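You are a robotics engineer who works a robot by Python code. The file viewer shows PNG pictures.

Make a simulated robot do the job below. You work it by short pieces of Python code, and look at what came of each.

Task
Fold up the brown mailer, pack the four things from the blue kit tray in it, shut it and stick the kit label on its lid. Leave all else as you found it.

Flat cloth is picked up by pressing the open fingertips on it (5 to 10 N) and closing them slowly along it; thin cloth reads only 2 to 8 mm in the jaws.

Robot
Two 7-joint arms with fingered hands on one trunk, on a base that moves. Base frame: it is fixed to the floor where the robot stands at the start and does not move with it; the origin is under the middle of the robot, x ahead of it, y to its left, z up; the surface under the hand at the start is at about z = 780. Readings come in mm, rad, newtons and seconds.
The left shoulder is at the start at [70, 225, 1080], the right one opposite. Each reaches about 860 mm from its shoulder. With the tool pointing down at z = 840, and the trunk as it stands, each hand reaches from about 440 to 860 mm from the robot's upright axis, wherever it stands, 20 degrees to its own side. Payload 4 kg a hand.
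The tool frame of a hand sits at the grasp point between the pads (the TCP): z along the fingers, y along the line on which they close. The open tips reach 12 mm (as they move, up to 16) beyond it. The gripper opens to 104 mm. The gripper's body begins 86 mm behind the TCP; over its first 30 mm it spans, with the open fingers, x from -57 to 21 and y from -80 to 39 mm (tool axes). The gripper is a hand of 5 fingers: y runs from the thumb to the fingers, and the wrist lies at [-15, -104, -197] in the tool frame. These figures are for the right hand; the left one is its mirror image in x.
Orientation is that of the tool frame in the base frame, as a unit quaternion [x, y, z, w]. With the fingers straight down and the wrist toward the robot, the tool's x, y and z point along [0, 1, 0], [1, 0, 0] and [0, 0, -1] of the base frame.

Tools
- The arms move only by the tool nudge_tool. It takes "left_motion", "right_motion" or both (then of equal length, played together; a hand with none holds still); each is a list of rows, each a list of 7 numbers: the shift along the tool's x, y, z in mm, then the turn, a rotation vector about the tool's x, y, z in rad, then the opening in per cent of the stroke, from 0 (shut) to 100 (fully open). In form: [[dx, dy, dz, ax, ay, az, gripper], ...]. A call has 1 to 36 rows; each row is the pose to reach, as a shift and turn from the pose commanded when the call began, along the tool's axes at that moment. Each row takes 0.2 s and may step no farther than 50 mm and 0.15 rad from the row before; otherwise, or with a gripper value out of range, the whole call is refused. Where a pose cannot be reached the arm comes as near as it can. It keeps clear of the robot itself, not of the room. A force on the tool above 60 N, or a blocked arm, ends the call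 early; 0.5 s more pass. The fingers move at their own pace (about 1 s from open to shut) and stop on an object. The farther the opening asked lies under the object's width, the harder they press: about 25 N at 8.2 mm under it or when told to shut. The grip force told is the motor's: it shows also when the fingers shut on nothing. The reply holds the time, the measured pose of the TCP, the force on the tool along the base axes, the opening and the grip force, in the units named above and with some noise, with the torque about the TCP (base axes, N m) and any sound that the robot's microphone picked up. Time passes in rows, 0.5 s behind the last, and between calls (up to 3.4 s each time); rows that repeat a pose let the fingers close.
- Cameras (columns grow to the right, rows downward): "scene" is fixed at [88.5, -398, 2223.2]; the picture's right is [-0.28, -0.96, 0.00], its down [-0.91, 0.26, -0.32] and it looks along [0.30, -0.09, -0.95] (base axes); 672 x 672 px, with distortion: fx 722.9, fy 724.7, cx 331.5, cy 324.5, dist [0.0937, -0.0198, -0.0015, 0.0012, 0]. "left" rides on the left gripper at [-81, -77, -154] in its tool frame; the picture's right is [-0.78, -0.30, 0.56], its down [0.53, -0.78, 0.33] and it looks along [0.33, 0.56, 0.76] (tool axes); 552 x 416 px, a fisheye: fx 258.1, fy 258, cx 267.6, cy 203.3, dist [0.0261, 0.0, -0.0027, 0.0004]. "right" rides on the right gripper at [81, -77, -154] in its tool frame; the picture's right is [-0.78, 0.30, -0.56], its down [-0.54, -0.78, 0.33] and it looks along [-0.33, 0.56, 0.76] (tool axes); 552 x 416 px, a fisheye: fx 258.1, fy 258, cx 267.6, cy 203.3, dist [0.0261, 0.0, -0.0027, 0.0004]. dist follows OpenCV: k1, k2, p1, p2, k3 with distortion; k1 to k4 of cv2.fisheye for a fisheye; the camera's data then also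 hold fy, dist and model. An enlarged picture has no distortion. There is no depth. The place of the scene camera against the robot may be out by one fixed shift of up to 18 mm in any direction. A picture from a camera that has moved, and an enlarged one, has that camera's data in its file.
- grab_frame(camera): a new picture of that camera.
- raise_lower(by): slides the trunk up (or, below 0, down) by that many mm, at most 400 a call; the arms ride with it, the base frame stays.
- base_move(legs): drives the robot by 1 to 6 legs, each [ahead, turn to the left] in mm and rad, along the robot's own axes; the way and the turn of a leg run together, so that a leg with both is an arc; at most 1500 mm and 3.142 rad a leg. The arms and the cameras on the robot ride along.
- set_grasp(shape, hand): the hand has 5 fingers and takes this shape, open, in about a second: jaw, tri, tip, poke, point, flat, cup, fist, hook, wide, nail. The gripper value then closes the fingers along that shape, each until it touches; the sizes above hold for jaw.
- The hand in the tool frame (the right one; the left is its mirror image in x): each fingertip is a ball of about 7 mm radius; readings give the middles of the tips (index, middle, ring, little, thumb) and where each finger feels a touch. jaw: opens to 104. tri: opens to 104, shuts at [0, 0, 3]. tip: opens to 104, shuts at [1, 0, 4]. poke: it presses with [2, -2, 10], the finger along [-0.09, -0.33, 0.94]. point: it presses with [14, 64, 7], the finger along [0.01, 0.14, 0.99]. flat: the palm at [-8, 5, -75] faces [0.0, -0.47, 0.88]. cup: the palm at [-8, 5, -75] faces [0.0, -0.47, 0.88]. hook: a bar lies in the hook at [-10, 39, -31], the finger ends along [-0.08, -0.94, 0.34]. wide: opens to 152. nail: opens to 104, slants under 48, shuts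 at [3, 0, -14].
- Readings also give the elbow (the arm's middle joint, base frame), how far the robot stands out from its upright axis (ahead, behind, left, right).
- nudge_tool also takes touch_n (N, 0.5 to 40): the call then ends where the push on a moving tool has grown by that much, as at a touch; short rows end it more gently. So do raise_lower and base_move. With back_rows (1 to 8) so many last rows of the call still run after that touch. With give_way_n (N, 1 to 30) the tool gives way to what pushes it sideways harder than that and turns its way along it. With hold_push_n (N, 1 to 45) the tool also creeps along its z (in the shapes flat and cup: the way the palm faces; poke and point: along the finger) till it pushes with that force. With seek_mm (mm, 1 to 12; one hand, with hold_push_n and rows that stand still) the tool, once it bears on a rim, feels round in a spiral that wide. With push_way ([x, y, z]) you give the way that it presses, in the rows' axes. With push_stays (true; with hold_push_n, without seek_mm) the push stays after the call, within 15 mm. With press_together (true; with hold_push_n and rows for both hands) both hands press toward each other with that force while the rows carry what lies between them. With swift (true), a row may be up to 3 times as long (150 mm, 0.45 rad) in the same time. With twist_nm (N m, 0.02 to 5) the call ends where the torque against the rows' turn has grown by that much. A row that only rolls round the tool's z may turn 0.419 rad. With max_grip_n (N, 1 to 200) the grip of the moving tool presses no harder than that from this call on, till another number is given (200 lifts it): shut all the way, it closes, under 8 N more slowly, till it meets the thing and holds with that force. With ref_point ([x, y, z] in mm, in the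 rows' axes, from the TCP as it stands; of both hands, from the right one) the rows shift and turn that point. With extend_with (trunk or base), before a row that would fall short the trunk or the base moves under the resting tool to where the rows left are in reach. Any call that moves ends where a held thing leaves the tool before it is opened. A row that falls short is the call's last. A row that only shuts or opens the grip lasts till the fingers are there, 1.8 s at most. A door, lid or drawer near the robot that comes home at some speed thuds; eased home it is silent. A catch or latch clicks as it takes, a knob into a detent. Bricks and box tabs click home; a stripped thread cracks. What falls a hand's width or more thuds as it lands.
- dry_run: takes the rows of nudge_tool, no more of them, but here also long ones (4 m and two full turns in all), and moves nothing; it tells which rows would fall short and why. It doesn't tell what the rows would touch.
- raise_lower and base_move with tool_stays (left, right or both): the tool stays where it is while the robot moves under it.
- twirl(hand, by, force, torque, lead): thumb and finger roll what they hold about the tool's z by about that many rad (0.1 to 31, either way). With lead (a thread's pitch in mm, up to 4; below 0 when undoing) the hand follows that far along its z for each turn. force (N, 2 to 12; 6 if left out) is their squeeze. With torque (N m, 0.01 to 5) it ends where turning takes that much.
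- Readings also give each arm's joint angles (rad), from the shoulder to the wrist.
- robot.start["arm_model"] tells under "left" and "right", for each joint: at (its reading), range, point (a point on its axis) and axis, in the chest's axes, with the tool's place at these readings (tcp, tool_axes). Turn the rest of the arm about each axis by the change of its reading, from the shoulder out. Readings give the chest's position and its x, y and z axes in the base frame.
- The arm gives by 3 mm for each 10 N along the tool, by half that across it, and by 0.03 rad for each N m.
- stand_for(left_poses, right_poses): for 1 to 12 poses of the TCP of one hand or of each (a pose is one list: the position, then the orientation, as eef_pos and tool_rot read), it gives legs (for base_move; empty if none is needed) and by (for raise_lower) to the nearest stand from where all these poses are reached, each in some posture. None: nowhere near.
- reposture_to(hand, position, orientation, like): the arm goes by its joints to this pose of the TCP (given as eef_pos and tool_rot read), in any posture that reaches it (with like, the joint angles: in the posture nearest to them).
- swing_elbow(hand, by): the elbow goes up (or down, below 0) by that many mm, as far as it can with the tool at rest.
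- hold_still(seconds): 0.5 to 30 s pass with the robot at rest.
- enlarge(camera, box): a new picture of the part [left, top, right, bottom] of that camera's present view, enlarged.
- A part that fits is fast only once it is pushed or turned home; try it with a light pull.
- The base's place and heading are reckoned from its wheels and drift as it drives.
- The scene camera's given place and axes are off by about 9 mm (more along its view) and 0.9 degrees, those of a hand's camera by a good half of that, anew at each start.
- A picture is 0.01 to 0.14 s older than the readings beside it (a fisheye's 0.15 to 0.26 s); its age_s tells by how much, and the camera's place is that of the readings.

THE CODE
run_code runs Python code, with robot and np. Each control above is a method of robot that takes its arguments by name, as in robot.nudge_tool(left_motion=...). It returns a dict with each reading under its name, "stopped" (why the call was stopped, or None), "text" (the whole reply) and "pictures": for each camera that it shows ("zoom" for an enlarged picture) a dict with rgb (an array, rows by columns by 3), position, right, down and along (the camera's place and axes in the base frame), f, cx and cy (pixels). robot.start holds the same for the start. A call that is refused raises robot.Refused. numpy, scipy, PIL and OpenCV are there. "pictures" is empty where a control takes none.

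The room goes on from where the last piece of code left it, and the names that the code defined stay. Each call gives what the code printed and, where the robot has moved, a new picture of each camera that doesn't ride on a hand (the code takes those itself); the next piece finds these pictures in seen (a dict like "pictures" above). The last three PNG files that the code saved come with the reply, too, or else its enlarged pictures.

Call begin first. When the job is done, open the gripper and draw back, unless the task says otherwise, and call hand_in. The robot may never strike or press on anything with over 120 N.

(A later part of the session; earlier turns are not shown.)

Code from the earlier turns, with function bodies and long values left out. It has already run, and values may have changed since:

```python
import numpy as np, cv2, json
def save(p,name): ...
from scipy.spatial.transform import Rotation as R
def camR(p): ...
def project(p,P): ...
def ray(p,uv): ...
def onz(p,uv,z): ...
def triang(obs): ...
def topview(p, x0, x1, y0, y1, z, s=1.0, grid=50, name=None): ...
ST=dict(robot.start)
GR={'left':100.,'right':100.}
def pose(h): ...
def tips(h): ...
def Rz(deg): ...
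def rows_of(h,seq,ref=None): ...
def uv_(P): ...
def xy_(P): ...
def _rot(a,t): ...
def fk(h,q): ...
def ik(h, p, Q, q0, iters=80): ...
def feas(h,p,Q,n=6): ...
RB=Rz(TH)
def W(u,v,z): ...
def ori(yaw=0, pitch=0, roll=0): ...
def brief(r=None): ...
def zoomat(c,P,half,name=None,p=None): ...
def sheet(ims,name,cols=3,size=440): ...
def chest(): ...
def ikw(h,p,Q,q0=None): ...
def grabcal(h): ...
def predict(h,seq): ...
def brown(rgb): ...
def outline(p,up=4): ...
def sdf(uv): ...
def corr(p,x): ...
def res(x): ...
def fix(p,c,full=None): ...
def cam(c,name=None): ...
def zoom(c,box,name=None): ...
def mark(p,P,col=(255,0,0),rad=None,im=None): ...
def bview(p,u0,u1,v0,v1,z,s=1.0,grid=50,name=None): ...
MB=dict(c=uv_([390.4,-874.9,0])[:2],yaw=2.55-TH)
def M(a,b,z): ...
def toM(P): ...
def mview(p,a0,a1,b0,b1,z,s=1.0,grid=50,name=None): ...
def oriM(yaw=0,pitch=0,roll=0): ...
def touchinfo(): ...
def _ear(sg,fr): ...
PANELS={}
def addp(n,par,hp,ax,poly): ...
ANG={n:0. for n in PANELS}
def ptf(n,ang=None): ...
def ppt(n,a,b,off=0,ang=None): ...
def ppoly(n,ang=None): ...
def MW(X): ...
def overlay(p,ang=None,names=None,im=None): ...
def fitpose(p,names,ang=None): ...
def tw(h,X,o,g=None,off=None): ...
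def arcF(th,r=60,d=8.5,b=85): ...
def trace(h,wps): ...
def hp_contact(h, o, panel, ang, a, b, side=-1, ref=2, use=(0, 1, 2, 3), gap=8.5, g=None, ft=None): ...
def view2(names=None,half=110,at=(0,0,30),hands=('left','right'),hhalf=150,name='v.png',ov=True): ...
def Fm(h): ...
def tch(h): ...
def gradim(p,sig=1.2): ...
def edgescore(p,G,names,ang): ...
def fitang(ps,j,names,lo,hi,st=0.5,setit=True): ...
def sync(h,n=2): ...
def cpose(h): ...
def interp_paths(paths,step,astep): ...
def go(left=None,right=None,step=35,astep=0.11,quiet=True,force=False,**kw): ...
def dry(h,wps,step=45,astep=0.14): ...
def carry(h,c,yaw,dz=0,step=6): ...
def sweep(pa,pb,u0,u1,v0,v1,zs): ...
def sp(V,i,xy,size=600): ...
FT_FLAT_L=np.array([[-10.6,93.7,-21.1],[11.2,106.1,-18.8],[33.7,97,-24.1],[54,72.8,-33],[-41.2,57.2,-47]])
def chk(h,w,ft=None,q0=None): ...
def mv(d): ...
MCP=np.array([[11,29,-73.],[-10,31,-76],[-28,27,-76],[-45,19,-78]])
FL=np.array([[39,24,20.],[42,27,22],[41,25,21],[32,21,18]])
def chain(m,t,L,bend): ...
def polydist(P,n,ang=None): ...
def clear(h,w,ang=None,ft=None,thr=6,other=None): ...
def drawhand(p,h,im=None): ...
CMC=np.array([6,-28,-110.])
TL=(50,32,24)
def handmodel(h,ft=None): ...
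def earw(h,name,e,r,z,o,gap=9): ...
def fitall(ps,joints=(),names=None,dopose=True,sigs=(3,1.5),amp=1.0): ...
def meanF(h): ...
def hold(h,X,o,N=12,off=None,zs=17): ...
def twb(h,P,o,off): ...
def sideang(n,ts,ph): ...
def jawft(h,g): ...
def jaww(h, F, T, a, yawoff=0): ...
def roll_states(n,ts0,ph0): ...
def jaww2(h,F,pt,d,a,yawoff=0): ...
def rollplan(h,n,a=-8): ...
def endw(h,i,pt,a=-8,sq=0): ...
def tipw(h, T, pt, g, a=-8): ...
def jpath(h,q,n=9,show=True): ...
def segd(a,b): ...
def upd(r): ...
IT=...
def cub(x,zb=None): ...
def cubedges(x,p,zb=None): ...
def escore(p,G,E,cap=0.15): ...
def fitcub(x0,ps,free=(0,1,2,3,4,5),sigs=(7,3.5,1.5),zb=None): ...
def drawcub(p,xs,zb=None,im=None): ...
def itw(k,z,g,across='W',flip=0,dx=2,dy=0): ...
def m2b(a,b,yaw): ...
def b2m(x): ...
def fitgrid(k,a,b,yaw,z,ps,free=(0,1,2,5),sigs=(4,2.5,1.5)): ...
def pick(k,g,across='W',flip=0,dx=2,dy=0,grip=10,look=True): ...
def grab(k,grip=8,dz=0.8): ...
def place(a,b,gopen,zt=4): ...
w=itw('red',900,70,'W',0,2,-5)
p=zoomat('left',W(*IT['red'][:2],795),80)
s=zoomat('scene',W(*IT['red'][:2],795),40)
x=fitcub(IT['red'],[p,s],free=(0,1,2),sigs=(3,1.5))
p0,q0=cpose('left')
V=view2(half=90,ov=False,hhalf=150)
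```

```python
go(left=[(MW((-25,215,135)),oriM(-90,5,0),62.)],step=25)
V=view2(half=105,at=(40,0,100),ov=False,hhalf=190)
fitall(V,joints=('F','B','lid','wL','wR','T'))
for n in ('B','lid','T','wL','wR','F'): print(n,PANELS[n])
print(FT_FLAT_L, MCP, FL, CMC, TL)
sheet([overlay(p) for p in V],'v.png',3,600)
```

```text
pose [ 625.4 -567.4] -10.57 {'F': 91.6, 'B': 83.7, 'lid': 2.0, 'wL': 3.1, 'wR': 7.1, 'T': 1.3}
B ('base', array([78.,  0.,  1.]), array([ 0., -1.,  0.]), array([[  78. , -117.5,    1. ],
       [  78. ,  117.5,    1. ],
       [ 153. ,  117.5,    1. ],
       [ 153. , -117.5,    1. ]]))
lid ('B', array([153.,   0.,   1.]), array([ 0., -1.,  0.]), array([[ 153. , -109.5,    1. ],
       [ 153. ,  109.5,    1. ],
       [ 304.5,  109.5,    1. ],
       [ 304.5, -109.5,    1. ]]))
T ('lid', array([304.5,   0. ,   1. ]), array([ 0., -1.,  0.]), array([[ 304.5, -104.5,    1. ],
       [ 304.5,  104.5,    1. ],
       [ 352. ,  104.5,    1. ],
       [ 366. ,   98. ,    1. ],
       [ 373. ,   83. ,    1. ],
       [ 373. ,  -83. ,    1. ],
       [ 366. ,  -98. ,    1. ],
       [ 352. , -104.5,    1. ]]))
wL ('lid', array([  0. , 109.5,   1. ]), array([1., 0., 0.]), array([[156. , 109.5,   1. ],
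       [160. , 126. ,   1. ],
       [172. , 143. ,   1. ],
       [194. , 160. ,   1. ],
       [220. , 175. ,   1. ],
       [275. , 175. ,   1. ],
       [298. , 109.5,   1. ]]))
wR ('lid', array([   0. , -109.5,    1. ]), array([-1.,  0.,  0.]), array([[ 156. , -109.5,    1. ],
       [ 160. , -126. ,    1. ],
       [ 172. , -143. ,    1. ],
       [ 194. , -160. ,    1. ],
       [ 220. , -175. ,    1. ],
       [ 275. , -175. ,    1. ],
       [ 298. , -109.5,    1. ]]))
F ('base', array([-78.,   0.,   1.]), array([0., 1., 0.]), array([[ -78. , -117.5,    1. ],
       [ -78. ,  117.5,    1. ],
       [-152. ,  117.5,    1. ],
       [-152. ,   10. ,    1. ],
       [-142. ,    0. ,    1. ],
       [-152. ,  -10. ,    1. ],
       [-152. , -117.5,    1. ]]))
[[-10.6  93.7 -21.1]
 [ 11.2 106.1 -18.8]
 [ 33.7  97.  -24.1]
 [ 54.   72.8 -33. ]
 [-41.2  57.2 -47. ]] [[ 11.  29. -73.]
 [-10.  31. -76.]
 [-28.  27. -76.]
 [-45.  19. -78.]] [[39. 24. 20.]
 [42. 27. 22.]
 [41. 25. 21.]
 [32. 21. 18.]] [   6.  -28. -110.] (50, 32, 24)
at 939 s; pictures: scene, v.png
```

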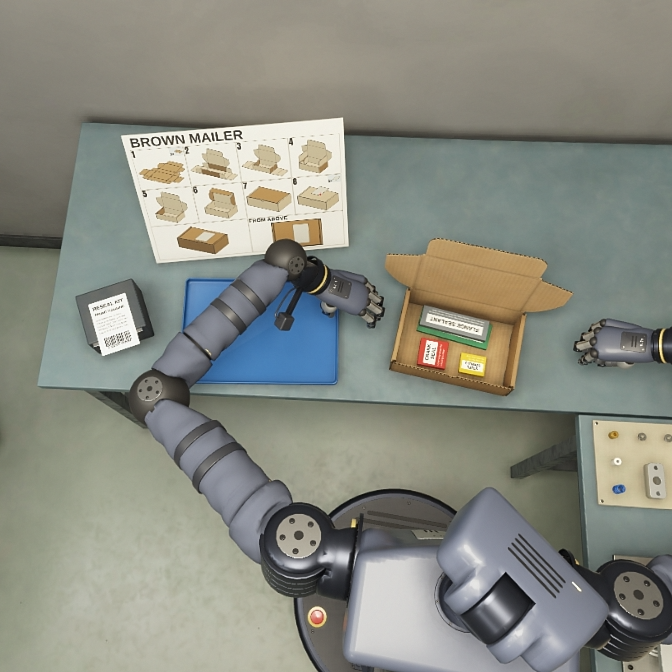

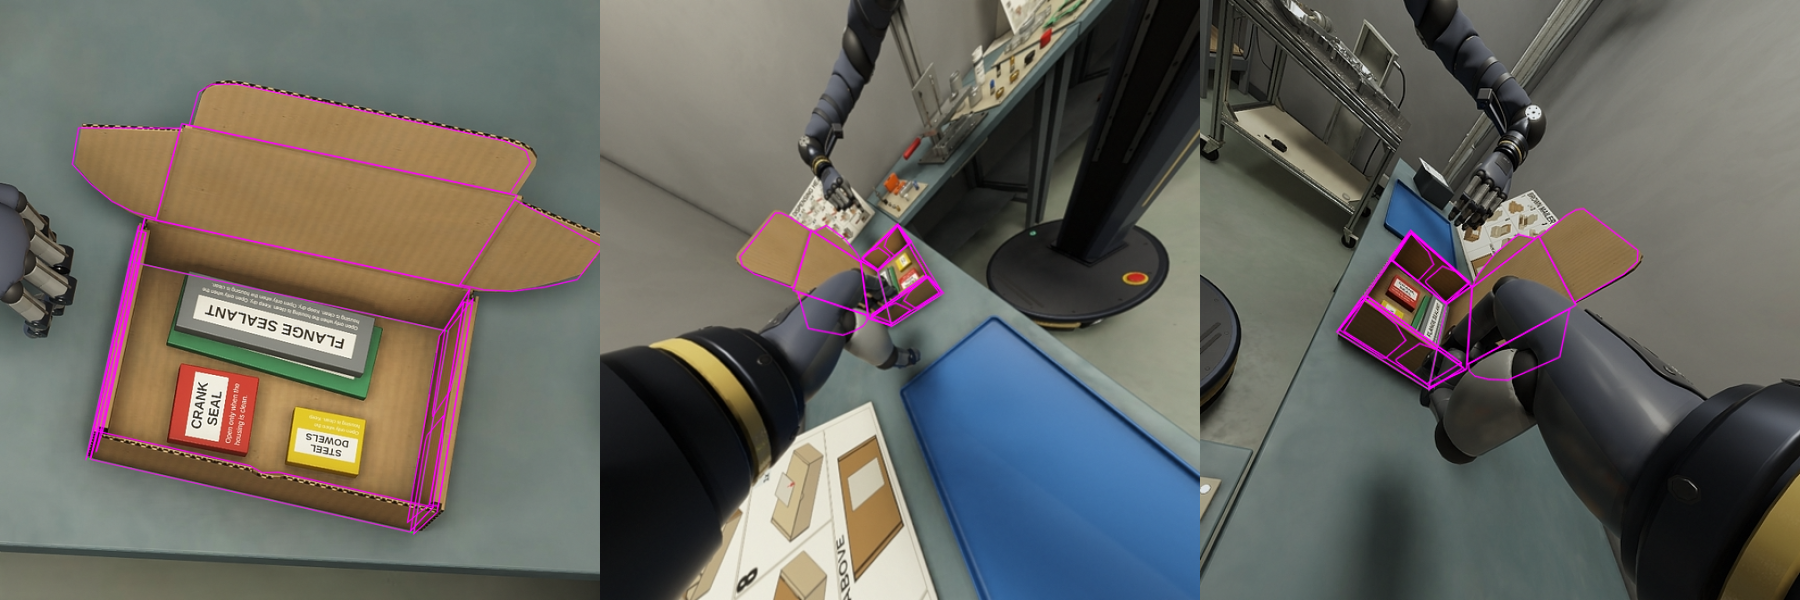

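```python
def Rm2(X,Y,Z):
    # tool axes given in mailer frame -> base orientation
    return RB*Rz(MB['yaw'])*R.from_matrix(np.c_[X,Y,Z])
def forkT(th,rt=14,rf=58,bt=-90,gap=8.5,tilt=0,lid=None,g=None):
    A=dict(ANG); A['T']=th
    if lid is not None: A['lid']=lid
    Pt=ppt('T',304.5+rt,bt,gap,A); Pf=ppt('T',304.5+rf,bt,-gap,A)
    d=Pf-Pt; L=np.linalg.norm(d); s=np.sqrt(L*L-36); gg=(s-15)/104*100
    ft=jawft('right',gg); e=d/L; Z=np.array([0,1.,0]); n=np.cross(e,Z)   # n ~ tool x if y==e
    al=np.arctan2(6,s); Y=e*np.cos(al)-n*np.sin(al); X=np.cross(Y,Z)
    o=Rm2(X,Y,Z)*R.from_euler('x',tilt,degrees=True)
    return (MW(Pt)-o.apply(ft[4]),o,float(gg if g is None else g)),A
q=None
for th in (0,20,40,60,80,100,110):
    w,A=forkT(th); print(th,round(w[2]),toM(w[0]).round(),clear('right',w,ang=A,ft=jawft('right',w[2]),thr=4))
    q=chk('right',w,ft=jawft('right',w[2]),q0=q)
print([ (j['range']) for j in robot.start['arm_model']['right']['joints']] if 'joints' in robot.start['arm_model']['right'] else robot.start['arm_model']['right'])
```

```text
0 31 [103. -93. 261.] {'T:t2': -1, 'T:i2': 0, 'T:t1': 4}
  q [ 0.6   0.47 -0.49  1.26  2.83 -0.92 -1.23] e 0.001 elb [ 322. -897.  937.] wrist [ 630. -863.  946.] camM [  -7. -247.  240.] tips [[111, -89, 284], [125, -89, 275], [139, -93, 267], [152, -107, 259], [90, -90, 241]]
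20 31 [ 91. -93. 261.] {'T:t2': -1, 'T:i2': 0, 'T:t1': 4}
  q [ 0.65  0.39 -0.43  1.1   2.78 -1.22 -1.5 ] e 0.001 elb [ 343. -875.  939.] wrist [ 653. -868.  936.] camM [  -5. -247.  204.] tips [[90, -89, 285], [107, -89, 281], [123, -93, 278], [138, -107, 276], [86, -90, 238]]
40 31 [ 80. -93. 257.] {'T:t2': -1, 'T:i2': 0, 'T:t1': 4}
  q [ 0.74  0.33 -0.4   0.93  2.72 -1.5  -1.78] e 0.0 elb [ 368. -860.  952.] wrist [ 678. -872.  935.] camM [   9. -247.  170.] tips [[71, -89, 279], [88, -89, 281], [104, -93, 284], [119, -107, 286], [83, -90, 233]]
60 31 [ 70. -93. 249.] {'T:t2': -1, 'T:i2': 0, 'T:t1': 4}
  q [ 0.84  0.29 -0.41  0.77  2.63 -1.77 -2.07] e 0.001 elb [ 394. -850.  974.] wrist [ 702. -877.  943.] camM [  34. -247.  143.] tips [[55, -89, 266], [70, -89, 274], [84, -93, 282], [97, -107, 290], [81, -90, 227]]
80 31 [ 65. -93. 238.] {'T:t2': -1, 'T:i2': 0, 'wR:t0': 0, 'wR:t1': 3, 'T:t1': 4, 'wR:t2': 4}
  q [ 0.94  0.26 -0.44  0.62  2.5  -1.97 -2.4 ] e 0.001 elb [ 415. -844.  999.] wrist [ 721. -880.  958.] camM [  66. -247.  126.] tips [[44, -89, 249], [55, -89, 262], [66, -93, 274], [75, -107, 286], [82, -90, 222]]
100 31 [ 63. -93. 226.] {'wR:t0': -6, 'wR:t1': -3, 'T:t2': -1, 'T:i2': 0, 'wR:t2': 0, 'lid:t2': 1, 'lid:t1': 2, 'T:t1': 4}
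  q [ 1.12  0.38 -1.09  0.58  2.84 -1.99 -2.92] e 0.007 elb [ 428. -873. 1046.] wrist [ 732. -882.  981.] camM [ 102. -247.  122.] tips [[39, -89, 229], [46, -89, 245], [51, -93, 260], [56, -107, 274], [85, -90, 217]]
110 31 [ 63. -93. 220.] {'wR:t0': -8, 'wR:t1': -6, 'wR:t2': -2, 'lid:t2': -1, 'T:t2': -1, 'lid:t1': 0, 'T:i2': 0, 'T:t1': 4}
  q [ 1.06  0.37 -0.83  0.66  2.55 -1.99 -2.98] e 0.026 elb [ 421. -873. 1032.] wrist [ 730. -882.  995.] camM [ 120. -247.  124.] tips [[40, -89, 219], [43, -89, 236], [46, -93, 252], [49, -107, 267], [87, -90, 215]]
{'at': [0.79133, 2.13454, -0.60074, 2.03052, 1.9621, -0.98716, 0.12462], 'range': [[-1.15192, 2.96706], [-0.40143, 2.56563], [-2.56563, 2.56563], [0.03491, 2.51327], [-2.86234, 2.86234], [-2.00713, 2.00713], [-3.00197, 3.00197]], 'point': [[69.9, -154.8, 0.1], [69.9, -224.8, 0.1], [32.2, -308.5, 37.3], [-37.2, -509.7, 129.1], [62.7, -517.2, 143.9], [272.0, -495.2, 156.1], [305.0, -495.2, 112.2]], 'axis': [[0.0, -1.0, 0.0002], [-0.7029, -0.0001, -0.7113], [-0.3801, -0.8452, 0.3757], [-0.0987, 0.4409, 0.8921], [0.9928, 0.1044, 0.0582], [0.1, -0.9922, 0.0739], [0.6018, 0.0011, -0.7987]], 'slides': [False, False, False, False, False, False, False], 'tcp': [376.4, -480.0, -41.1], 'tool_axes': [[-0.0007, 1.0, 0.0009], [1.0, 0.0007, 0.0], [0.0, 0.0009, -1.0]]}
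at 939 s; pictures: none, as the robot has not moved
```

```python
def forkT2(th,ht=118,rf=56,bt=-90,bf=-88,tilt=20,gap=8.0,extra=0,lid=None):
    A=dict(ANG); A['T']=th
    if lid is not None: A['lid']=lid
    Pt=ppt('lid',153+ht,bt,gap+extra,A); Pf=ppt('T',304.5+rf,bf,-gap-extra,A)
    d=Pf-Pt; L=np.linalg.norm(d); s=np.sqrt(L*L-36); gg=min(100,(s-15)/104*100)
    ft=jawft('right',gg); e=d/L; Z=np.array([0,1.,0]); Z=Z-e*(Z@e); Z/=np.linalg.norm(Z)
    Z=R.from_rotvec(e*np.radians(tilt)).apply(Z); n=np.cross(e,Z)
    al=np.arctan2(6,s); Y=e*np.cos(al)-n*np.sin(al); X=np.cross(Y,Z)
    o=Rm2(X,Y,Z)
    return (MW(Pt)-o.apply(ft[4]),o,float(gg)),A
for tilt in (0,-12,-22):
  q=None; print('tilt',tilt)
  for th in (0,30,60,90,108):
    w,A=forkT2(th,tilt=tilt); q,e,pts=ikw('right',w[0],w[1],q)
    print(th,round(w[2]),clear('right',w,ang=A,ft=jawft('right',w[2]),thr=3),q,round(e,3),toM(w[0]+w[1].apply([-15,-104,-197])).round())
```

```text
tilt 0
0 73 {'wR:t0': -11, 'wR:t1': -7, 'wR:t2': -4, 'lid:t2': -2, 'lid:t1': -1, 'T:i2': -1, 'T:i1': 2} [ 0.67  0.41 -0.51  1.04  2.84 -1.19 -1.49] 0.001 [  84. -291.  138.]
30 69 {'wR:t0': -9, 'wR:t1': -4, 'wR:t2': -2, 'lid:t2': -1, 'T:i2': -1, 'lid:t1': 0} [ 0.73  0.36 -0.48  0.92  2.78 -1.44 -1.74] 0.0 [ 102. -291.  138.]
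60 60 {'wR:t0': -9, 'wR:t1': -2, 'lid:t2': -1, 'T:i2': -1, 'wR:t2': -1, 'lid:t1': 1} [ 0.8   0.32 -0.48  0.78  2.7  -1.68 -2.01] 0.0 [ 121. -291.  142.]
90 46 {'wR:t0': -11, 'wR:t1': -3, 'wR:t2': -2, 'lid:t2': -1, 'T:i2': -1, 'lid:t1': 1} [ 0.9   0.28 -0.5   0.63  2.58 -1.9  -2.34] 0.001 [ 140. -292.  152.]
108 37 {'wR:t0': -14, 'wR:t1': -5, 'wR:t2': -2, 'lid:t2': -1, 'T:i2': -1, 'lid:t1': 0} [ 0.97  0.29 -0.61  0.55  2.55 -1.99 -2.6 ] 0.001 [ 151. -292.  163.]
tilt -12
0 73 {'T:i2': -3, 'lid:t2': -1, 'T:i1': -1, 'wR:t0': 2, 'wR:t1': 2, 'wR:t2': 2} [ 0.54  0.47 -0.47  1.29  2.83 -0.91 -1.59] 0.001 [  44. -288.  149.]
30 69 {'T:i2': -2, 'lid:t2': -1, 'T:i1': 1, 'wR:t2': 3} [ 0.57  0.39 -0.41  1.17  2.79 -1.19 -1.84] 0.001 [  61. -289.  135.]
60 60 {'lid:t2': -1, 'T:i2': 0, 'T:i1': 3, 'wR:t2': 3} [ 0.63  0.34 -0.38  1.01  2.73 -1.48 -2.11] 0.0 [  83. -289.  125.]
90 46 {'lid:t2': -1, 'T:i2': 0, 'wR:t0': 0, 'wR:t1': 2, 'wR:t2': 2} [ 0.75  0.28 -0.39  0.79  2.63 -1.77 -2.42] 0.001 [ 110. -289.  123.]
108 37 {'wR:t0': -6, 'lid:t2': -1, 'T:i2': 0, 'wR:t1': 0, 'wR:t2': 0, 'lid:t1': 2} [ 0.85  0.25 -0.42  0.62  2.54 -1.95 -2.66] 0.0 [ 130. -289.  127.]
tilt -22
0 73 {'T:i2': -5, 'T:i1': -3, 'lid:t2': -1} [ 0.44  0.49 -0.43  1.47  2.83 -0.69 -1.69] 0.0 [  11. -280.  157.]
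30 69 {'T:i2': -4, 'lid:t2': -1, 'T:i1': -1} [ 0.44  0.38 -0.34  1.34  2.78 -1.   -1.95] 0.001 [  27. -280.  132.]
60 60 {'lid:t2': -1, 'T:i2': -1, 'T:i1': 1} [ 0.51  0.31 -0.3   1.15  2.74 -1.34 -2.2 ] 0.001 [  52. -280.  112.]
90 46 {'lid:t2': -1, 'T:i2': 0} [ 0.64  0.25 -0.3   0.88  2.66 -1.69 -2.5 ] 0.001 [  87. -280.   99.]
108 37 {'lid:t2': -1, 'T:i2': 0, 'wR:t0': 0, 'wR:t1': 2, 'wR:t2': 2} [ 0.77  0.22 -0.33  0.65  2.58 -1.92 -2.73] 0.001 [ 113. -280.   98.]
at 939 s; pictures: none, as the robot has not moved
```

```python
print(ST['right_joint angles'])
def tiltT(th): return -14-8*th/108
w0,_=forkT2(0,tilt=tiltT(0),extra=6)
pre=(w0[0]+mv([-10,-110,0]),w0[1],w0[2])
wps=[pre,w0]+[forkT2(th,tilt=tiltT(th))[0] for th in (0,20,40,60,80,95,108)]
trace('right',wps)
```

```text
[1.148, 1.126, -1.283, 1.639, 2.255, -1.096, -1.292]
[ 585. -791.  931.] [ 1.1   1.13 -1.24  1.58  2.39 -1.08 -1.36] 0.0 [  266. -1040.  1107.] [ 565. -964. 1072.]
[ 596. -790.  942.] [ 1.04  1.12 -1.19  1.52  2.54 -1.06 -1.42] 0.0 [  265. -1038.  1098.] [ 567. -979. 1058.]
[ 608. -789.  953.] [ 0.98  1.1  -1.15  1.47  2.68 -1.05 -1.48] 0.0 [  264. -1036.  1088.] [ 568. -990. 1042.]
[ 620. -788.  964.] [ 0.92  1.08 -1.1   1.43  2.81 -1.04 -1.53] 0.0 [  264. -1033.  1077.] [ 568. -997. 1024.]
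[ 631. -787.  974.] [ 0.77  1.03 -0.9   1.39  2.84 -1.05 -1.51] 0.0 [  261. -1023.  1049.] [ 568. -999. 1006.]
[ 643. -786.  985.] [ 0.63  0.94 -0.7   1.37  2.83 -1.04 -1.47] 0.0 [  258. -1008.  1017.] [ 567. -996.  988.]
[ 654. -785.  996.] [ 0.54  0.85 -0.55  1.35  2.84 -1.02 -1.44] 0.0 [ 257. -991.  989.] [ 567. -989.  970.]
[ 666. -784. 1007.] [ 0.47  0.75 -0.42  1.35  2.84 -0.99 -1.41] 0.0 [ 257. -968.  962.] [ 568. -977.  953.]
[ 678. -783. 1018.] [ 0.42  0.65 -0.31  1.34  2.83 -0.96 -1.39] 0.0 [ 259. -943.  938.] [ 569. -961.  938.]
[ 688. -747. 1018.] [ 0.44  0.6  -0.34  1.38  2.8  -0.88 -1.4 ] 0.0 [ 268. -929.  930.] [ 579. -926.  938.]
[ 698. -712. 1018.] [ 0.46  0.54 -0.38  1.4   2.77 -0.82 -1.42] 0.0 [ 279. -914.  924.] [ 589. -890.  938.]
[ 708. -676. 1018.] [ 0.48  0.48 -0.42  1.4   2.75 -0.76 -1.44] 0.0 [ 292. -896.  918.] [ 599. -855.  938.]
[ 708. -676. 1018.] [ 0.49  0.43 -0.39  1.33  2.74 -0.88 -1.55] 0.0 [ 300. -884.  916.] [ 609. -857.  930.]
[ 703. -675. 1018.] [ 0.49  0.4  -0.36  1.3   2.73 -0.96 -1.65] 0.0 [ 302. -876.  912.] [ 612. -857.  924.]
[ 698. -675. 1019.] [ 0.49  0.38 -0.33  1.28  2.72 -1.04 -1.75] 0.0 [ 304. -869.  910.] [ 615. -857.  920.]
[ 693. -674. 1018.] [ 0.5   0.35 -0.31  1.24  2.71 -1.13 -1.84] 0.0 [ 308. -862.  908.] [ 619. -857.  913.]
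[ 689. -673. 1016.] [ 0.51  0.33 -0.29  1.2   2.7  -1.21 -1.94] 0.0 [ 312. -856.  908.] [ 623. -857.  908.]
[ 685. -672. 1014.] [ 0.52  0.31 -0.28  1.15  2.69 -1.31 -2.04] 0.0 [ 318. -850.  909.] [ 629. -858.  902.]
[ 681. -672. 1011.] [ 0.54  0.29 -0.27  1.1   2.67 -1.4  -2.13] 0.0 [ 325. -845.  911.] [ 635. -858.  896.]
[ 678. -671. 1007.] [ 0.57  0.27 -0.26  1.03  2.66 -1.5  -2.24] 0.0 [ 334. -840.  915.] [ 643. -859.  891.]
[ 675. -671. 1003.] [ 0.6   0.25 -0.26  0.96  2.64 -1.6  -2.35] 0.0 [ 344. -836.  920.] [ 652. -860.  886.]
[ 674. -670.  999.] [ 0.64  0.24 -0.26  0.89  2.62 -1.69 -2.44] 0.0 [ 354. -832.  927.] [ 660. -861.  883.]
[ 673. -670.  996.] [ 0.68  0.23 -0.26  0.82  2.6  -1.77 -2.53] 0.0 [ 364. -829.  934.] [ 668. -862.  880.]
[ 673. -670.  993.] [ 0.72  0.21 -0.27  0.74  2.57 -1.85 -2.62] 0.0 [ 375. -826.  943.] [ 677. -863.  879.]
[ 672. -670.  990.] [ 0.77  0.2  -0.28  0.65  2.54 -1.93 -2.72] 0.0 [ 386. -823.  953.] [ 685. -864.  878.]
at 939 s; pictures: none, as the robot has not moved
```

```python
FT_POKE={'right':np.array([[2.5,1.5,3.3],[-8.7,-4.4,-46.6],[-24.9,-6.5,-54.9],[-36.9,-8.6,-60.5],[5.9,-2.0,-41.4]])}
FT_POKE['left']=FT_POKE['right']*[-1,1,1]
def wingw(h,th,o,hh=72,d=55,gap=8,dl=0,g=0.):
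    n='wR' if h=='right' else 'wL'; s=-1 if h=='right' else 1
    A=dict(ANG); A[n]=th; A['lid']=ANG['lid']+dl
    X=ppt(n,153+hh,s*(109.5+d),-gap,A)
    return (MW(X)-o.apply(FT_POKE[h][0]),o,g),A
res=[]
for yaw in (0,30,50,70,90):
  for pt in (0,20,35,50):
    for ro in (-30,-15,0,15,30,45):
        o=oriM(yaw,pt,ro); m=99
        for th,dl in ((0,0),(25,15),(60,15),(100,0)):
            w,A=wingw('right',th,o,dl=dl)
            S,N=handmodel('right',FT_POKE['right']); keep=np.linalg.norm(S[:,:3]-FT_POKE['right'][0],axis=1)>14
            P=toM(w[0]+w[1].apply(S[keep,:3]))
            for n in ('wR','lid','T','SR'): m=min(m,(polydist(P,n,A)-S[keep,3]).min())
        res.append((round(m,1),yaw,pt,ro))
res.sort(reverse=True)
for m,yaw,pt,ro in res[:22]:
    out=[]
    for h,s in (('right',1),('left',-1)):
        w,A=wingw(h,0,oriM(s*yaw,pt,s*ro)); q,e,pts=ikw(h,w[0],w[1]); out+= [q[3:],round(e,3),pts[3][2].round(),pts[5].round()]
    print(m,yaw,pt,ro,*out)
```

```text
6.5 0 0 45 [ 1.73  1.37 -0.1   1.3 ] 0.001 1204.0 [ 561. -880. 1057.] [ 1.55  1.85 -0.4   0.56] 0.0 1130.0 [ 678. -253. 1056.]
4.1 30 35 45 [ 1.35  2.84 -0.68 -1.13] 0.001 1043.0 [ 593. -947.  972.] [ 1.1   2.69 -0.92 -1.06] 0.002 1030.0 [ 731. -202.  972.]
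3.9 0 20 45 [ 1.82  2.65  0.22 -0.43] 0.001 1137.0 [ 523. -873. 1013.] [ 1.65  2.24 -0.01 -0.09] 0.002 1114.0 [ 641. -245. 1012.]
3.4 50 50 45 [ 0.75  2.84 -1.38 -1.38] 0.0 1018.0 [ 662. -973.  929.] [ 0.2   2.76 -1.72 -1.43] 0.032 1054.0 [ 798. -206.  934.]
3.0 0 20 30 [ 1.93  2.84  0.53 -0.36] 0.006 1248.0 [ 519. -833. 1044.] [ 1.79  0.71 -0.47  1.15] 0.0 1072.0 [ 621. -282. 1046.]
2.1 30 20 45 [ 1.36  2.6  -0.67 -0.69] 0.0 1077.0 [ 609. -941. 1012.] [ 1.11  2.49 -0.91 -0.7 ] 0.0 1059.0 [ 745. -213. 1012.]
1.7 70 50 30 [ 0.53  2.81 -1.59 -1.52] 0.0 1044.0 [ 694. -973.  952.] [ 0.05  2.61 -1.88 -1.58] 0.105 1046.0 [ 802. -214.  967.]
1.0 50 35 30 [ 1.23  2.68 -0.89 -1.17] 0.0 1059.0 [ 627. -952. 1001.] [ 0.95  2.56 -1.13 -1.18] 0.0 1049.0 [ 765. -209. 1001.]
0.6 30 35 30 [ 1.6   2.64 -0.34 -1.04] 0.001 1063.0 [ 561. -917. 1001.] [ 1.39  2.51 -0.57 -0.99] 0.0 1043.0 [ 691. -218. 1001.]
0.5 50 35 45 [ 0.88  2.78 -1.25 -1.15] 0.0 1049.0 [ 667. -969.  972.] [ 0.35  2.64 -1.59 -1.21] 0.002 1059.0 [ 808. -208.  973.]
0.2 30 50 45 [ 1.27  2.83 -0.83 -1.4 ] 0.001 987.0 [ 587. -948.  929.] [ 1.01  2.84 -1.03 -1.39] 0.0 1000.0 [ 727. -198.  929.]
-0.2 30 20 30 [ 1.58  2.22 -0.42 -0.4 ] 0.0 1110.0 [ 585. -908. 1046.] [ 1.37  2.22 -0.65 -0.53] 0.001 1081.0 [ 710. -235. 1046.]
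-0.5 0 0 30 [ 1.79  1.11 -0.61  1.28] 0.001 1157.0 [ 568. -841. 1092.] [ 1.63  1.36 -0.62  0.92] 0.0 1141.0 [ 671. -291. 1092.]
-0.9 50 50 30 [ 1.16  2.84 -0.98 -1.48] 0.0 1019.0 [ 616. -960.  952.] [ 0.85  2.76 -1.22 -1.46] 0.0 1022.0 [ 759. -198.  952.]
-1.0 0 35 45 [ 1.82  2.8   0.12 -1.14] 0.0 1012.0 [ 507. -869.  972.] [ 1.65  2.59 -0.07 -0.9 ] 0.0 1017.0 [ 624. -243.  972.]
-1.2 30 0 45 [ 1.28  2.32 -0.85 -0.19] 0.0 1109.0 [ 645. -928. 1056.] [ 1.01  2.28 -1.07 -0.31] 0.0 1093.0 [ 773. -238. 1056.]
-1.8 90 50 15 [ 0.12  2.7  -1.89 -1.74] 0.012 1068.0 [ 718. -968.  969.] [ 0.05  2.49 -1.98 -1.73] 0.157 1056.0 [ 811. -227.  990.]
-3.1 30 20 15 [ 1.76  1.32 -0.28  0.46] 0.001 1155.0 [ 561. -867. 1069.] [ 1.59  1.73 -0.44 -0.11] 0.001 1113.0 [ 674. -265. 1069.]
-3.7 70 50 45 [ 0.05  2.71 -1.99 -1.44] 0.127 1040.0 [ 704. -959.  949.] [ 0.05  2.6  -1.99 -1.41] 0.237 1044.0 [ 804. -231.  966.]
-3.8 70 50 15 [ 1.03  2.81 -1.16 -1.61] 0.001 1037.0 [ 644. -966.  968.] [ 0.65  2.68 -1.44 -1.6 ] 0.001 1038.0 [ 786. -203.  968.]
-4.0 30 0 30 [ 1.44  1.99 -0.76  0.03] 0.0 1135.0 [ 632. -891. 1092.] [ 1.23  2.01 -0.94 -0.16] 0.0 1113.0 [ 748. -267. 1092.]
-4.9 30 50 30 [ 1.54  2.83 -0.46 -1.52] 0.001 995.0 [ 548. -921.  952.] [ 1.34  2.79 -0.65 -1.47] 0.0 1000.0 [ 681. -210.  952.]
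at 939 s; pictures: none, as the robot has not moved
```

```python
def mclear(h,w,A,ft,names,skip=(),rad=14):
    S,N=handmodel(h,ft); keep=np.ones(len(S),bool)
    for i in skip: keep&=np.linalg.norm(S[:,:3]-ft[i],axis=1)>rad
    P=toM(w[0]+w[1].apply(S[keep,:3])); best=(99,'')
    for n in names:
        d=polydist(P,n,A)-S[keep,3]; i=d.argmin()
        if d[i]<best[0]: best=(round(float(d[i]),1),n+':'+N[keep][i])
    return best
for yaw,pt,ro in ((0,0,45),(10,0,50),(0,-10,45),(15,-10,50),(15,5,55),(20,10,55)):
    print((yaw,pt,ro),min(mclear('right',*wingw('right',th,oriM(yaw,pt,ro),dl=dl),FT_POKE['right'],('wR','lid','T','SR'),(0,)) for th,dl in((0,0),(25,15),(60,15),(100,0))),
      *[ikw(h,*wingw(h,th,oriM(s*yaw,pt,s*ro))[0][:2])[0][3:] for h,s in(('right',1),('left',-1)) for th in (0,100)])
upd(robot.set_grasp(shape='poke',hand='left')); GR['left']=0.
fitgrid('red',-26,38,0,797,V[:1],free=(0,1,2),sigs=(2.5,1.5))
oH=oriM(-55,18,0); wH=tw('left',(-22,32,25),oH,g=0.)
for dl in (0,22): print(dl,clear('left',wH,ang={'lid':ANG['lid']+dl,'wR':60},ft=FT_POKE['left'],thr=15))
chk('left',wH)
```

```text
(0, 0, 45) (6.5, 'wR:i1') [ 1.73  1.37 -0.1   1.3 ] [ 2.01  0.79 -0.48  1.7 ] [ 1.55  1.85 -0.4   0.56] [ 1.87  1.18 -0.36  1.29]
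(10, 0, 50) (5.0, 'wR:i1') [ 1.57  2.23 -0.4   0.19] [ 1.87  1.8  -0.06  0.81] [ 1.36  2.22 -0.64  0.05] [ 1.72  1.96 -0.41  0.41]
(0, -10, 45) (6.1, 'wR:i1') [ 1.65  1.76 -0.43  0.91] [ 1.93  1.17 -0.46  1.55] [ 1.46  1.89 -0.62  0.61] [ 1.79  1.51 -0.52  1.09]
(15, -10, 50) (2.9, 'wR:i1') [ 1.41  2.23 -0.69  0.24] [ 1.74  1.98 -0.48  0.6 ] [ 1.18  2.21 -0.9   0.11] [ 1.58  2.05 -0.69  0.39]
(15, 5, 55) (5.0, 'wR:i1') [ 1.47  2.52 -0.51 -0.21] [ 1.79  2.33 -0.23  0.04] [ 1.24  2.43 -0.75 -0.25] [ 1.62  2.29 -0.49 -0.03]
(20, 10, 55) (4.3, 'wR:i1') [ 1.39  2.61 -0.61 -0.43] [ 1.73  2.49 -0.34 -0.26] [ 1.15  2.51 -0.85 -0.43] [ 1.55  2.41 -0.58 -0.27]
red [-23.9  38.7  16.7   2.3]
0 {'F:t0': -7, 'F:t1': -5, 'F:t2': 14}
22 {'F:t0': -7, 'F:t1': -5, 'F:t2': 14}
  q [ 0.96  0.77 -1.47  1.85  0.9  -0.43  0.19] e 0.001 elb [ 439.  -97. 1032.] wrist [ 558. -376.  963.] camM [-157.   88.  150.] tips [[-18, 29, 25], [-24, 56, 70], [-14, 68, 74], [-4, 79, 78], [-35, 41, 64]]
at 941 s; pictures: scene
```

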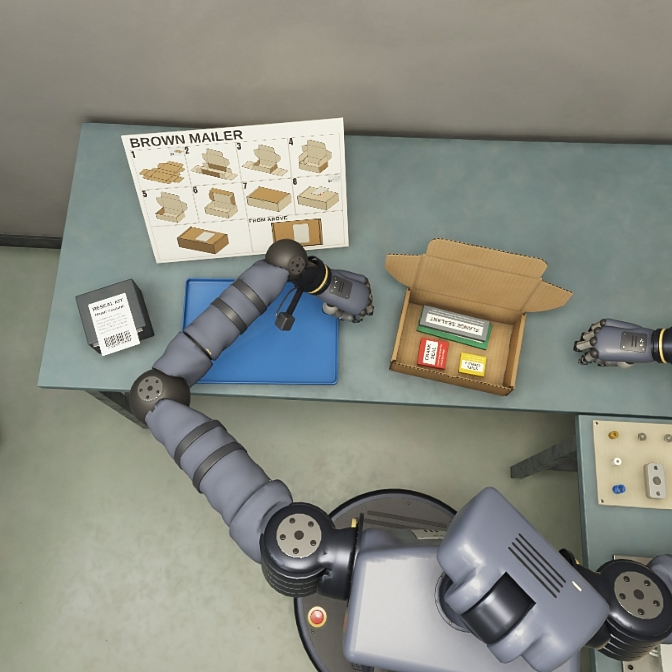

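```python
for X in ((-12,28),(-18,30),(-24,36)):
  for yaw in (-65,-75,-85):
    oH=oriM(yaw,16,0); wH=tw('left',(X[0],X[1],25),oH,g=0.)
    print(X,yaw,clear('left',wH,ang={'lid':ANG['lid']+22,'wR':60},ft=FT_POKE['left'],thr=14))
```

```text
(-12, 28) -65 {'F:t0': 13}
(-12, 28) -75 {'sL:t0': 12, 'IL:t0': 12}
(-12, 28) -85 {'sL:t0': 9, 'IL:t0': 9, 'sL:t1': 11, 'IL:t1': 11, 'wL:wrist': 12, 'eFL:t0': 13}
(-18, 30) -65 {'F:t0': 7, 'F:t1': 9}
(-18, 30) -75 {'sL:t0': 10, 'IL:t0': 10, 'sL:t1': 13, 'IL:t1': 13}
(-18, 30) -85 {'sL:t0': 7, 'IL:t0': 7, 'sL:t1': 9, 'IL:t1': 9, 'eFL:t0': 11, 'eFL:t1': 13, 'SL:t0': 13}
(-24, 36) -65 {'F:t0': 1, 'F:t1': 3, 'sL:t0': 10, 'IL:t0': 10, 'sL:t1': 12, 'IL:t1': 12, 'eFL:t0': 14}
(-24, 36) -75 {'sL:t0': 5, 'IL:t0': 5, 'sL:t1': 7, 'IL:t1': 7, 'eFL:t0': 8, 'eFL:t1': 10, 'SL:t0': 10, 'F:t0': 12, 'SL:t1': 13, 'F:t1': 14}
(-24, 36) -85 {'sL:t0': 1, 'IL:t0': 1, 'sL:t1': 3, 'IL:t1': 3, 'eFL:t0': 5, 'eFL:t1': 7, 'SL:t0': 7, 'SL:t1': 9}
at 941 s; pictures: none, as the robot has not moved
```

```python
oH=oriM(-70,16,0)
go(left=[tw('left',(-14,28,125),oH,g=0.)],step=25)
def hold2(h,X,o,N=9,zs=32,ze=15):
    r=go(**{h:[tw(h,(X[0],X[1],zs),o,g=0.)]},step=10,touch_n=4)
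    r=go(**{h:[tw(h,(X[0],X[1],ze),o,g=0.)]},step=2,touch_n=3)
    for k in range(4):
        F=meanF(h)
        if F[2]>N-1.2: break
        p0,q0=cpose(h); r=go(**{h:[(p0-[0,0,min(3,(N-F[2])*0.38)],q0,GR[h])]},step=2)
    print('hold',h,toM(tips(h))[0].round(1),meanF(h),tch(h))
oR=oriM(0,-10,45)
w0,_=wingw('right',ANG['wR'],oR,gap=20)
wps=[(MW((30,-255,160)),oR,0.),(w0[0]+mv([0,-70,0]),oR,0.),w0]
trace('right',wps)
seq=interp_paths({'right':wps},10,0.05)['right']
print(min(mclear('right',w,ANG,FT_POKE['right'],('wR','lid','T','SR')) for w in seq[::2]))
```

```text
[ 576. -795.  922.] [ 1.14  1.14 -1.29  1.64  2.27 -1.05 -1.18] 0.0 [  264. -1042.  1116.] [ 559. -952. 1081.]
[ 579. -798.  924.] [ 1.14  1.16 -1.3   1.64  2.29 -0.99 -1.07] 0.0 [  258. -1044.  1117.] [ 554. -958. 1078.]
[ 582. -800.  925.] [ 1.14  1.18 -1.31  1.65  2.3  -0.94 -0.95] 0.0 [  253. -1046.  1119.] [ 549. -963. 1075.]
[ 585. -803.  927.] [ 1.14  1.2  -1.33  1.66  2.3  -0.88 -0.83] 0.0 [  247. -1049.  1122.] [ 543. -966. 1074.]
[ 588. -806.  929.] [ 1.15  1.22 -1.34  1.68  2.3  -0.82 -0.69] 0.0 [  242. -1051.  1125.] [ 537. -969. 1073.]
[ 591. -808.  930.] [ 1.16  1.24 -1.37  1.7   2.28 -0.76 -0.55] 0.0 [  236. -1053.  1128.] [ 531. -970. 1072.]
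[ 594. -811.  932.] [ 1.18  1.26 -1.4   1.72  2.25 -0.71 -0.39] 0.0 [  231. -1054.  1132.] [ 524. -970. 1072.]
[ 596. -813.  934.] [ 1.2   1.28 -1.43  1.74  2.2  -0.66 -0.21] 0.0 [  227. -1056.  1136.] [ 519. -970. 1073.]
[ 599. -816.  935.] [ 1.23  1.29 -1.47  1.77  2.13 -0.61 -0.01] 0.0 [  223. -1057.  1140.] [ 513. -968. 1075.]
[ 602. -818.  937.] [ 1.27  1.31 -1.51  1.79  2.04 -0.58  0.21] 0.0 [  220. -1058.  1145.] [ 508. -965. 1078.]
[ 605. -821.  939.] [ 1.31  1.32 -1.55  1.82  1.94 -0.56  0.45] 0.0 [  218. -1059.  1149.] [ 505. -961. 1081.]
[ 608. -824.  940.] [ 1.35  1.33 -1.59  1.84  1.82 -0.56  0.7 ] 0.0 [  216. -1060.  1152.] [ 502. -956. 1085.]
[ 646. -823.  934.] [ 1.35  1.22 -1.58  1.7   1.86 -0.57  0.66] 0.0 [  250. -1051.  1145.] [ 539. -956. 1079.]
[ 683. -823.  927.] [ 1.34  1.11 -1.56  1.55  1.91 -0.59  0.59] 0.0 [  284. -1038.  1137.] [ 576. -956. 1073.]
[ 689. -789.  927.] [ 1.37  1.05 -1.61  1.59  1.8  -0.55  0.74] 0.0 [  300. -1031.  1139.] [ 583. -921. 1073.]
[ 696. -754.  927.] [ 1.41  0.99 -1.66  1.62  1.68 -0.52  0.91] 0.0 [  318. -1022.  1141.] [ 589. -887. 1073.]
(12.7, 'wR:i2')
at 943 s; pictures: scene
```

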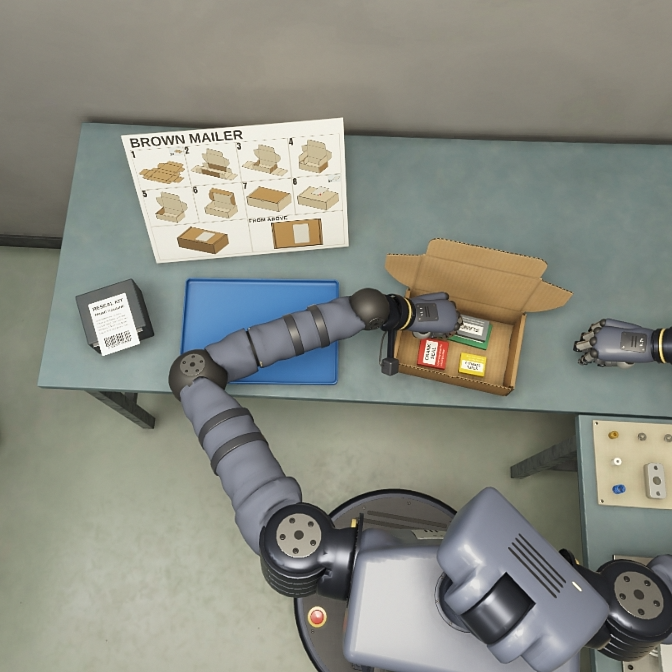

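```python
wps=[(MW((100,-250,150)),oriM(80,12,5),0.),(w0[0]+mv([10,-65,0]),oR,0.),w0]
seq=interp_paths({'right':wps},10,0.05)['right']
print(min(mclear('right',w,ANG,FT_POKE['right'],('wR','lid','T','SR')) for w in seq[::2]), predict('right',seq)[:3])
go(right=wps,step=25)
hold2('left',(-14,28),oH)
V=view2(half=105,at=(40,-60,100),ov=True,hhalf=150)
print(toM(tips('right'))[0])
```

```text
(6.4, 'wR:t1') (np.float64(0.001686005019357995), np.float64(173.62410976519212), array([ 1.49,  0.99, -1.77,  1.62,  1.74, -0.47,  0.89]))
STOPPED: stopped in row 7 (left hand): the force on the tool changed by as much as was asked; the commanded pose now li
hold left [-15.   27.3  22.3] [-0.9  0.5  9.1]  [[-4.7, 6.9, 12.4], -, -, -, -]
[ 105.16 -167.3   150.15]
at 960 s; pictures: scene, v.png
```

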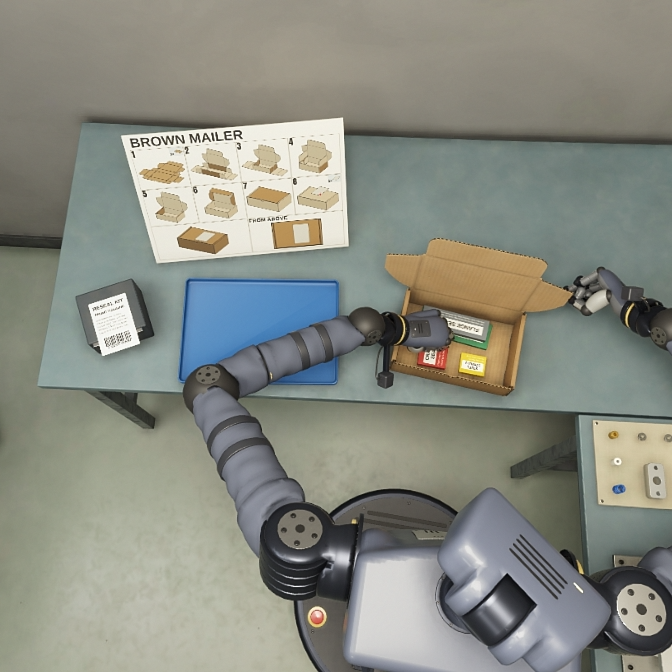

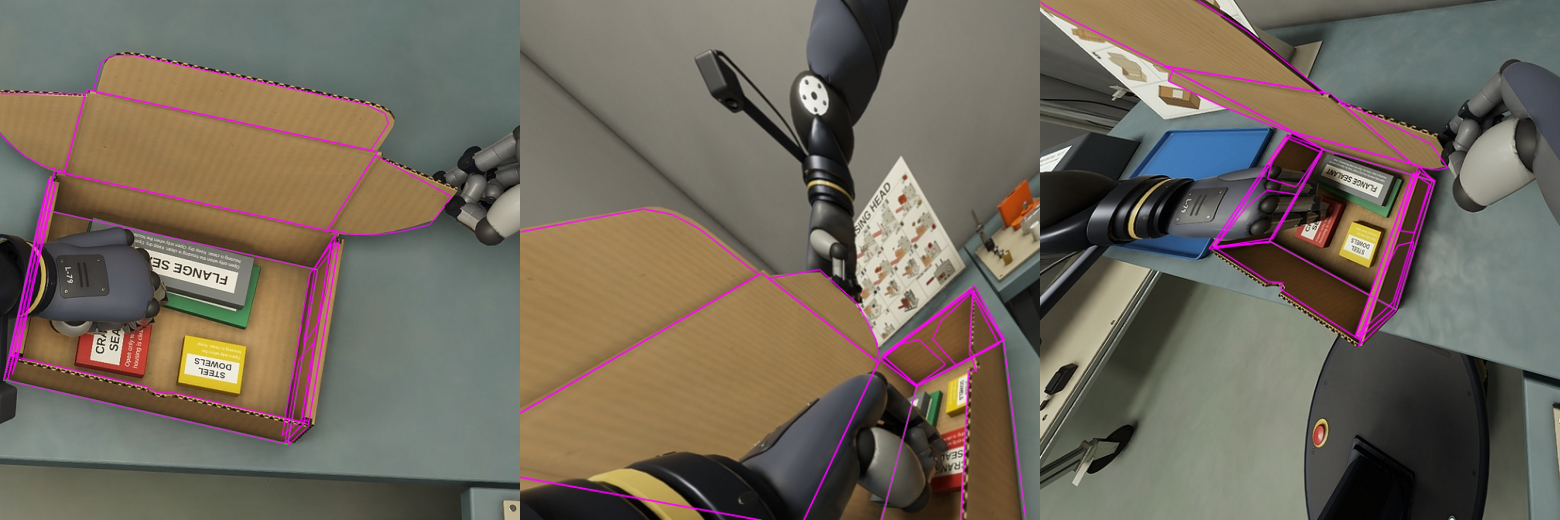

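```python
L0=ANG['lid']; B0=ANG['B']
def wingw(h,th,o,hh=72,d=54,gap=8,dl=0,g=0.):
    n='wR' if h=='right' else 'wL'; s=-1 if h=='right' else 1
    A=dict(ANG); A[n]=th; db=min(dl,5.); A['B']=B0+db; A['lid']=L0+dl-2*db
    X=ppt(n,153+hh,s*(109.5+d),-gap,A)
    return (MW(X)-o.apply(FT_POKE[h][0]),o,g),A
wps=[wingw('right',th,oR,dl=dl)[0] for th,dl in((7,0),(15,8),(25,13),(35,15))]
r=go(right=wps,step=5)
print(meanF('right'),meanF('left'),tch('right'))
V=view2(half=105,at=(40,-60,100),ov=False,hhalf=150)
ANG.update(wR=35,B=88,lid=10); fitall(V,joints=('B','lid','wR'),names=['B','lid','wR','T','F','wL'],dopose=False,amp=2,sigs=(6,3,1.5))
sheet([overlay(p,names=['B','lid','wR','T','F','wL']) for p in V],'v.png',3,600)
```

```text
[ 1.1 -1.4  0.4] [-1.  -0.5  7.5]  [[1.9, -4.4, 5.4], -, -, -, [8.2, -16.8, -22.5]]
pose [ 625.4 -567.4] -10.57 {'B': 110.1, 'lid': 77.9, 'wR': -83.8}
at 964 s; pictures: scene, v.png
```

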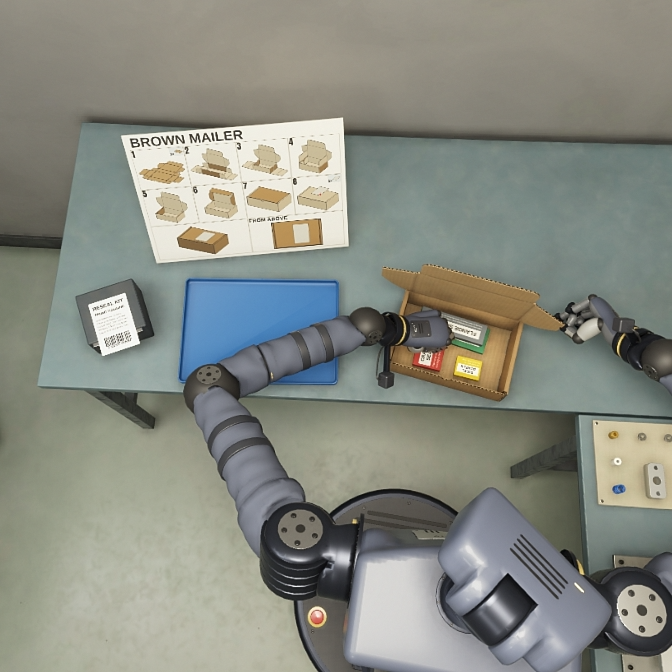

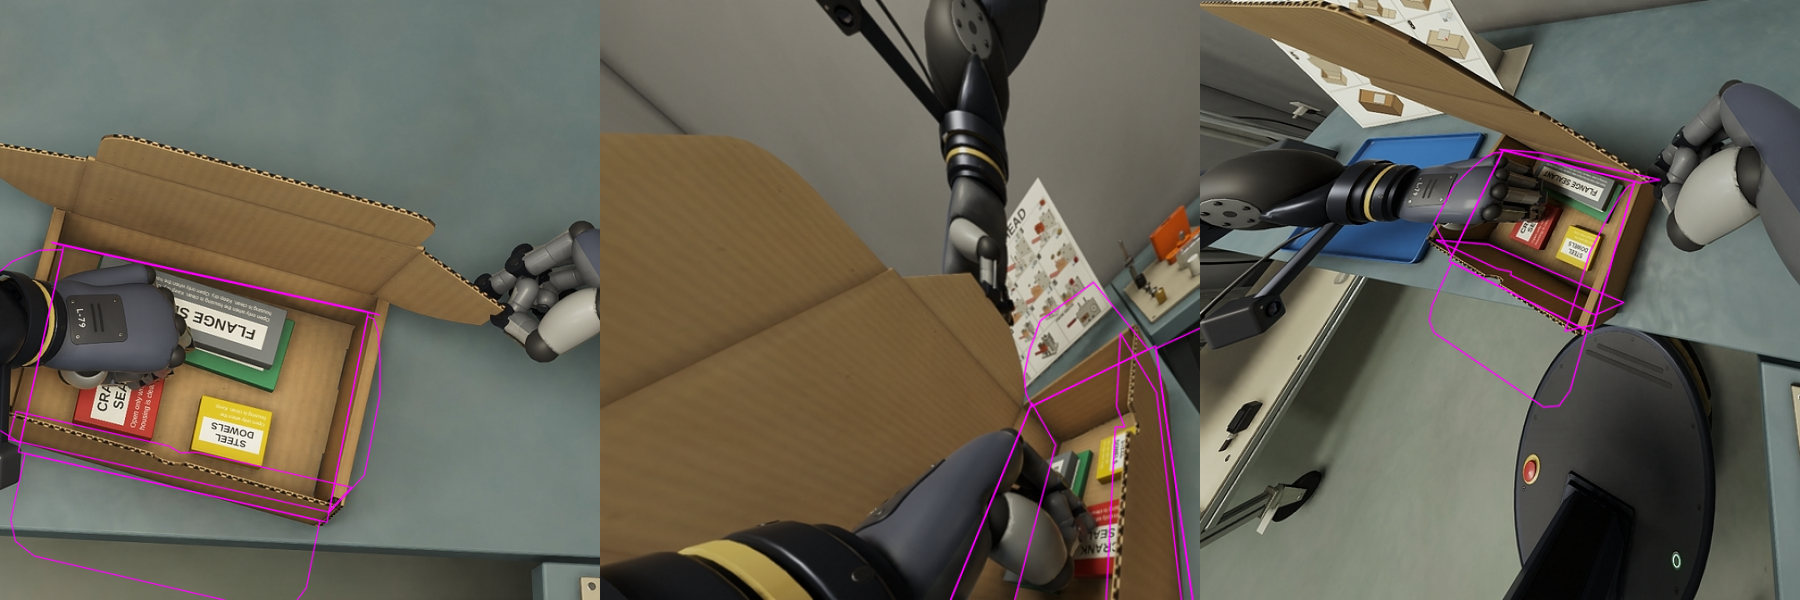

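```python
ANG.update(wR=25,B=88,lid=8)
best=None
MB0=dict(MB)
Gs=[tuple(g*3/1.2 for g in gradim(p,3)) for p in V]
for du in (-14,-8,-2):
  for dv in (0,6,12,18):
    for dy in (-6,-4,-2,0):
        MB['c']=MB0['c']+[du,dv]; MB['yaw']=MB0['yaw']+dy
        s=sum(edgescore(p,G,['F','IL','IR','SR','base'],ANG) for p,G in zip(V,Gs))
        if best is None or s>best[0]: best=(s,MB['c'].copy(),MB['yaw'])
MB['c'],MB['yaw']=best[1],best[2]
fitall(V,names=['F','IL','IR','SR','base'])
fitang(V,'B',['B'],80,93); fitang(V,'lid',['lid','T','wL'],-5,30); fitang(V,'wR',['wR'],0,60)
fitall(V,joints=('B','lid','wR'),names=['B','lid','wR','T','F','wL','IL','IR'],sigs=(1.5,))
sheet([overlay(p,names=['B','lid','wR','T','F','wL']) for p in V],'v.png',3,600)
print(toM(tips('right')).round(),toM(tips('left'))[0].round())
```

```text
pose [ 618.7 -565. ] -13.89 {}
B = 91.5 per view [91.5 93.  91.5]
lid = 4.5 per view [4.5 4.  5. ]
wR = 13.5 per view [13.5 11.5 13. ]
pose [ 619.  -563.4] -13.94 {'B': 91.3, 'lid': 4.6, 'wR': 13.7}
[[  62. -160.  149.]
 [  67. -203.  177.]
 [  65. -220.  171.]
 [  62. -234.  169.]
 [  67. -188.  184.]] [-14.  34.  23.]
at 964 s; pictures: v.png
```

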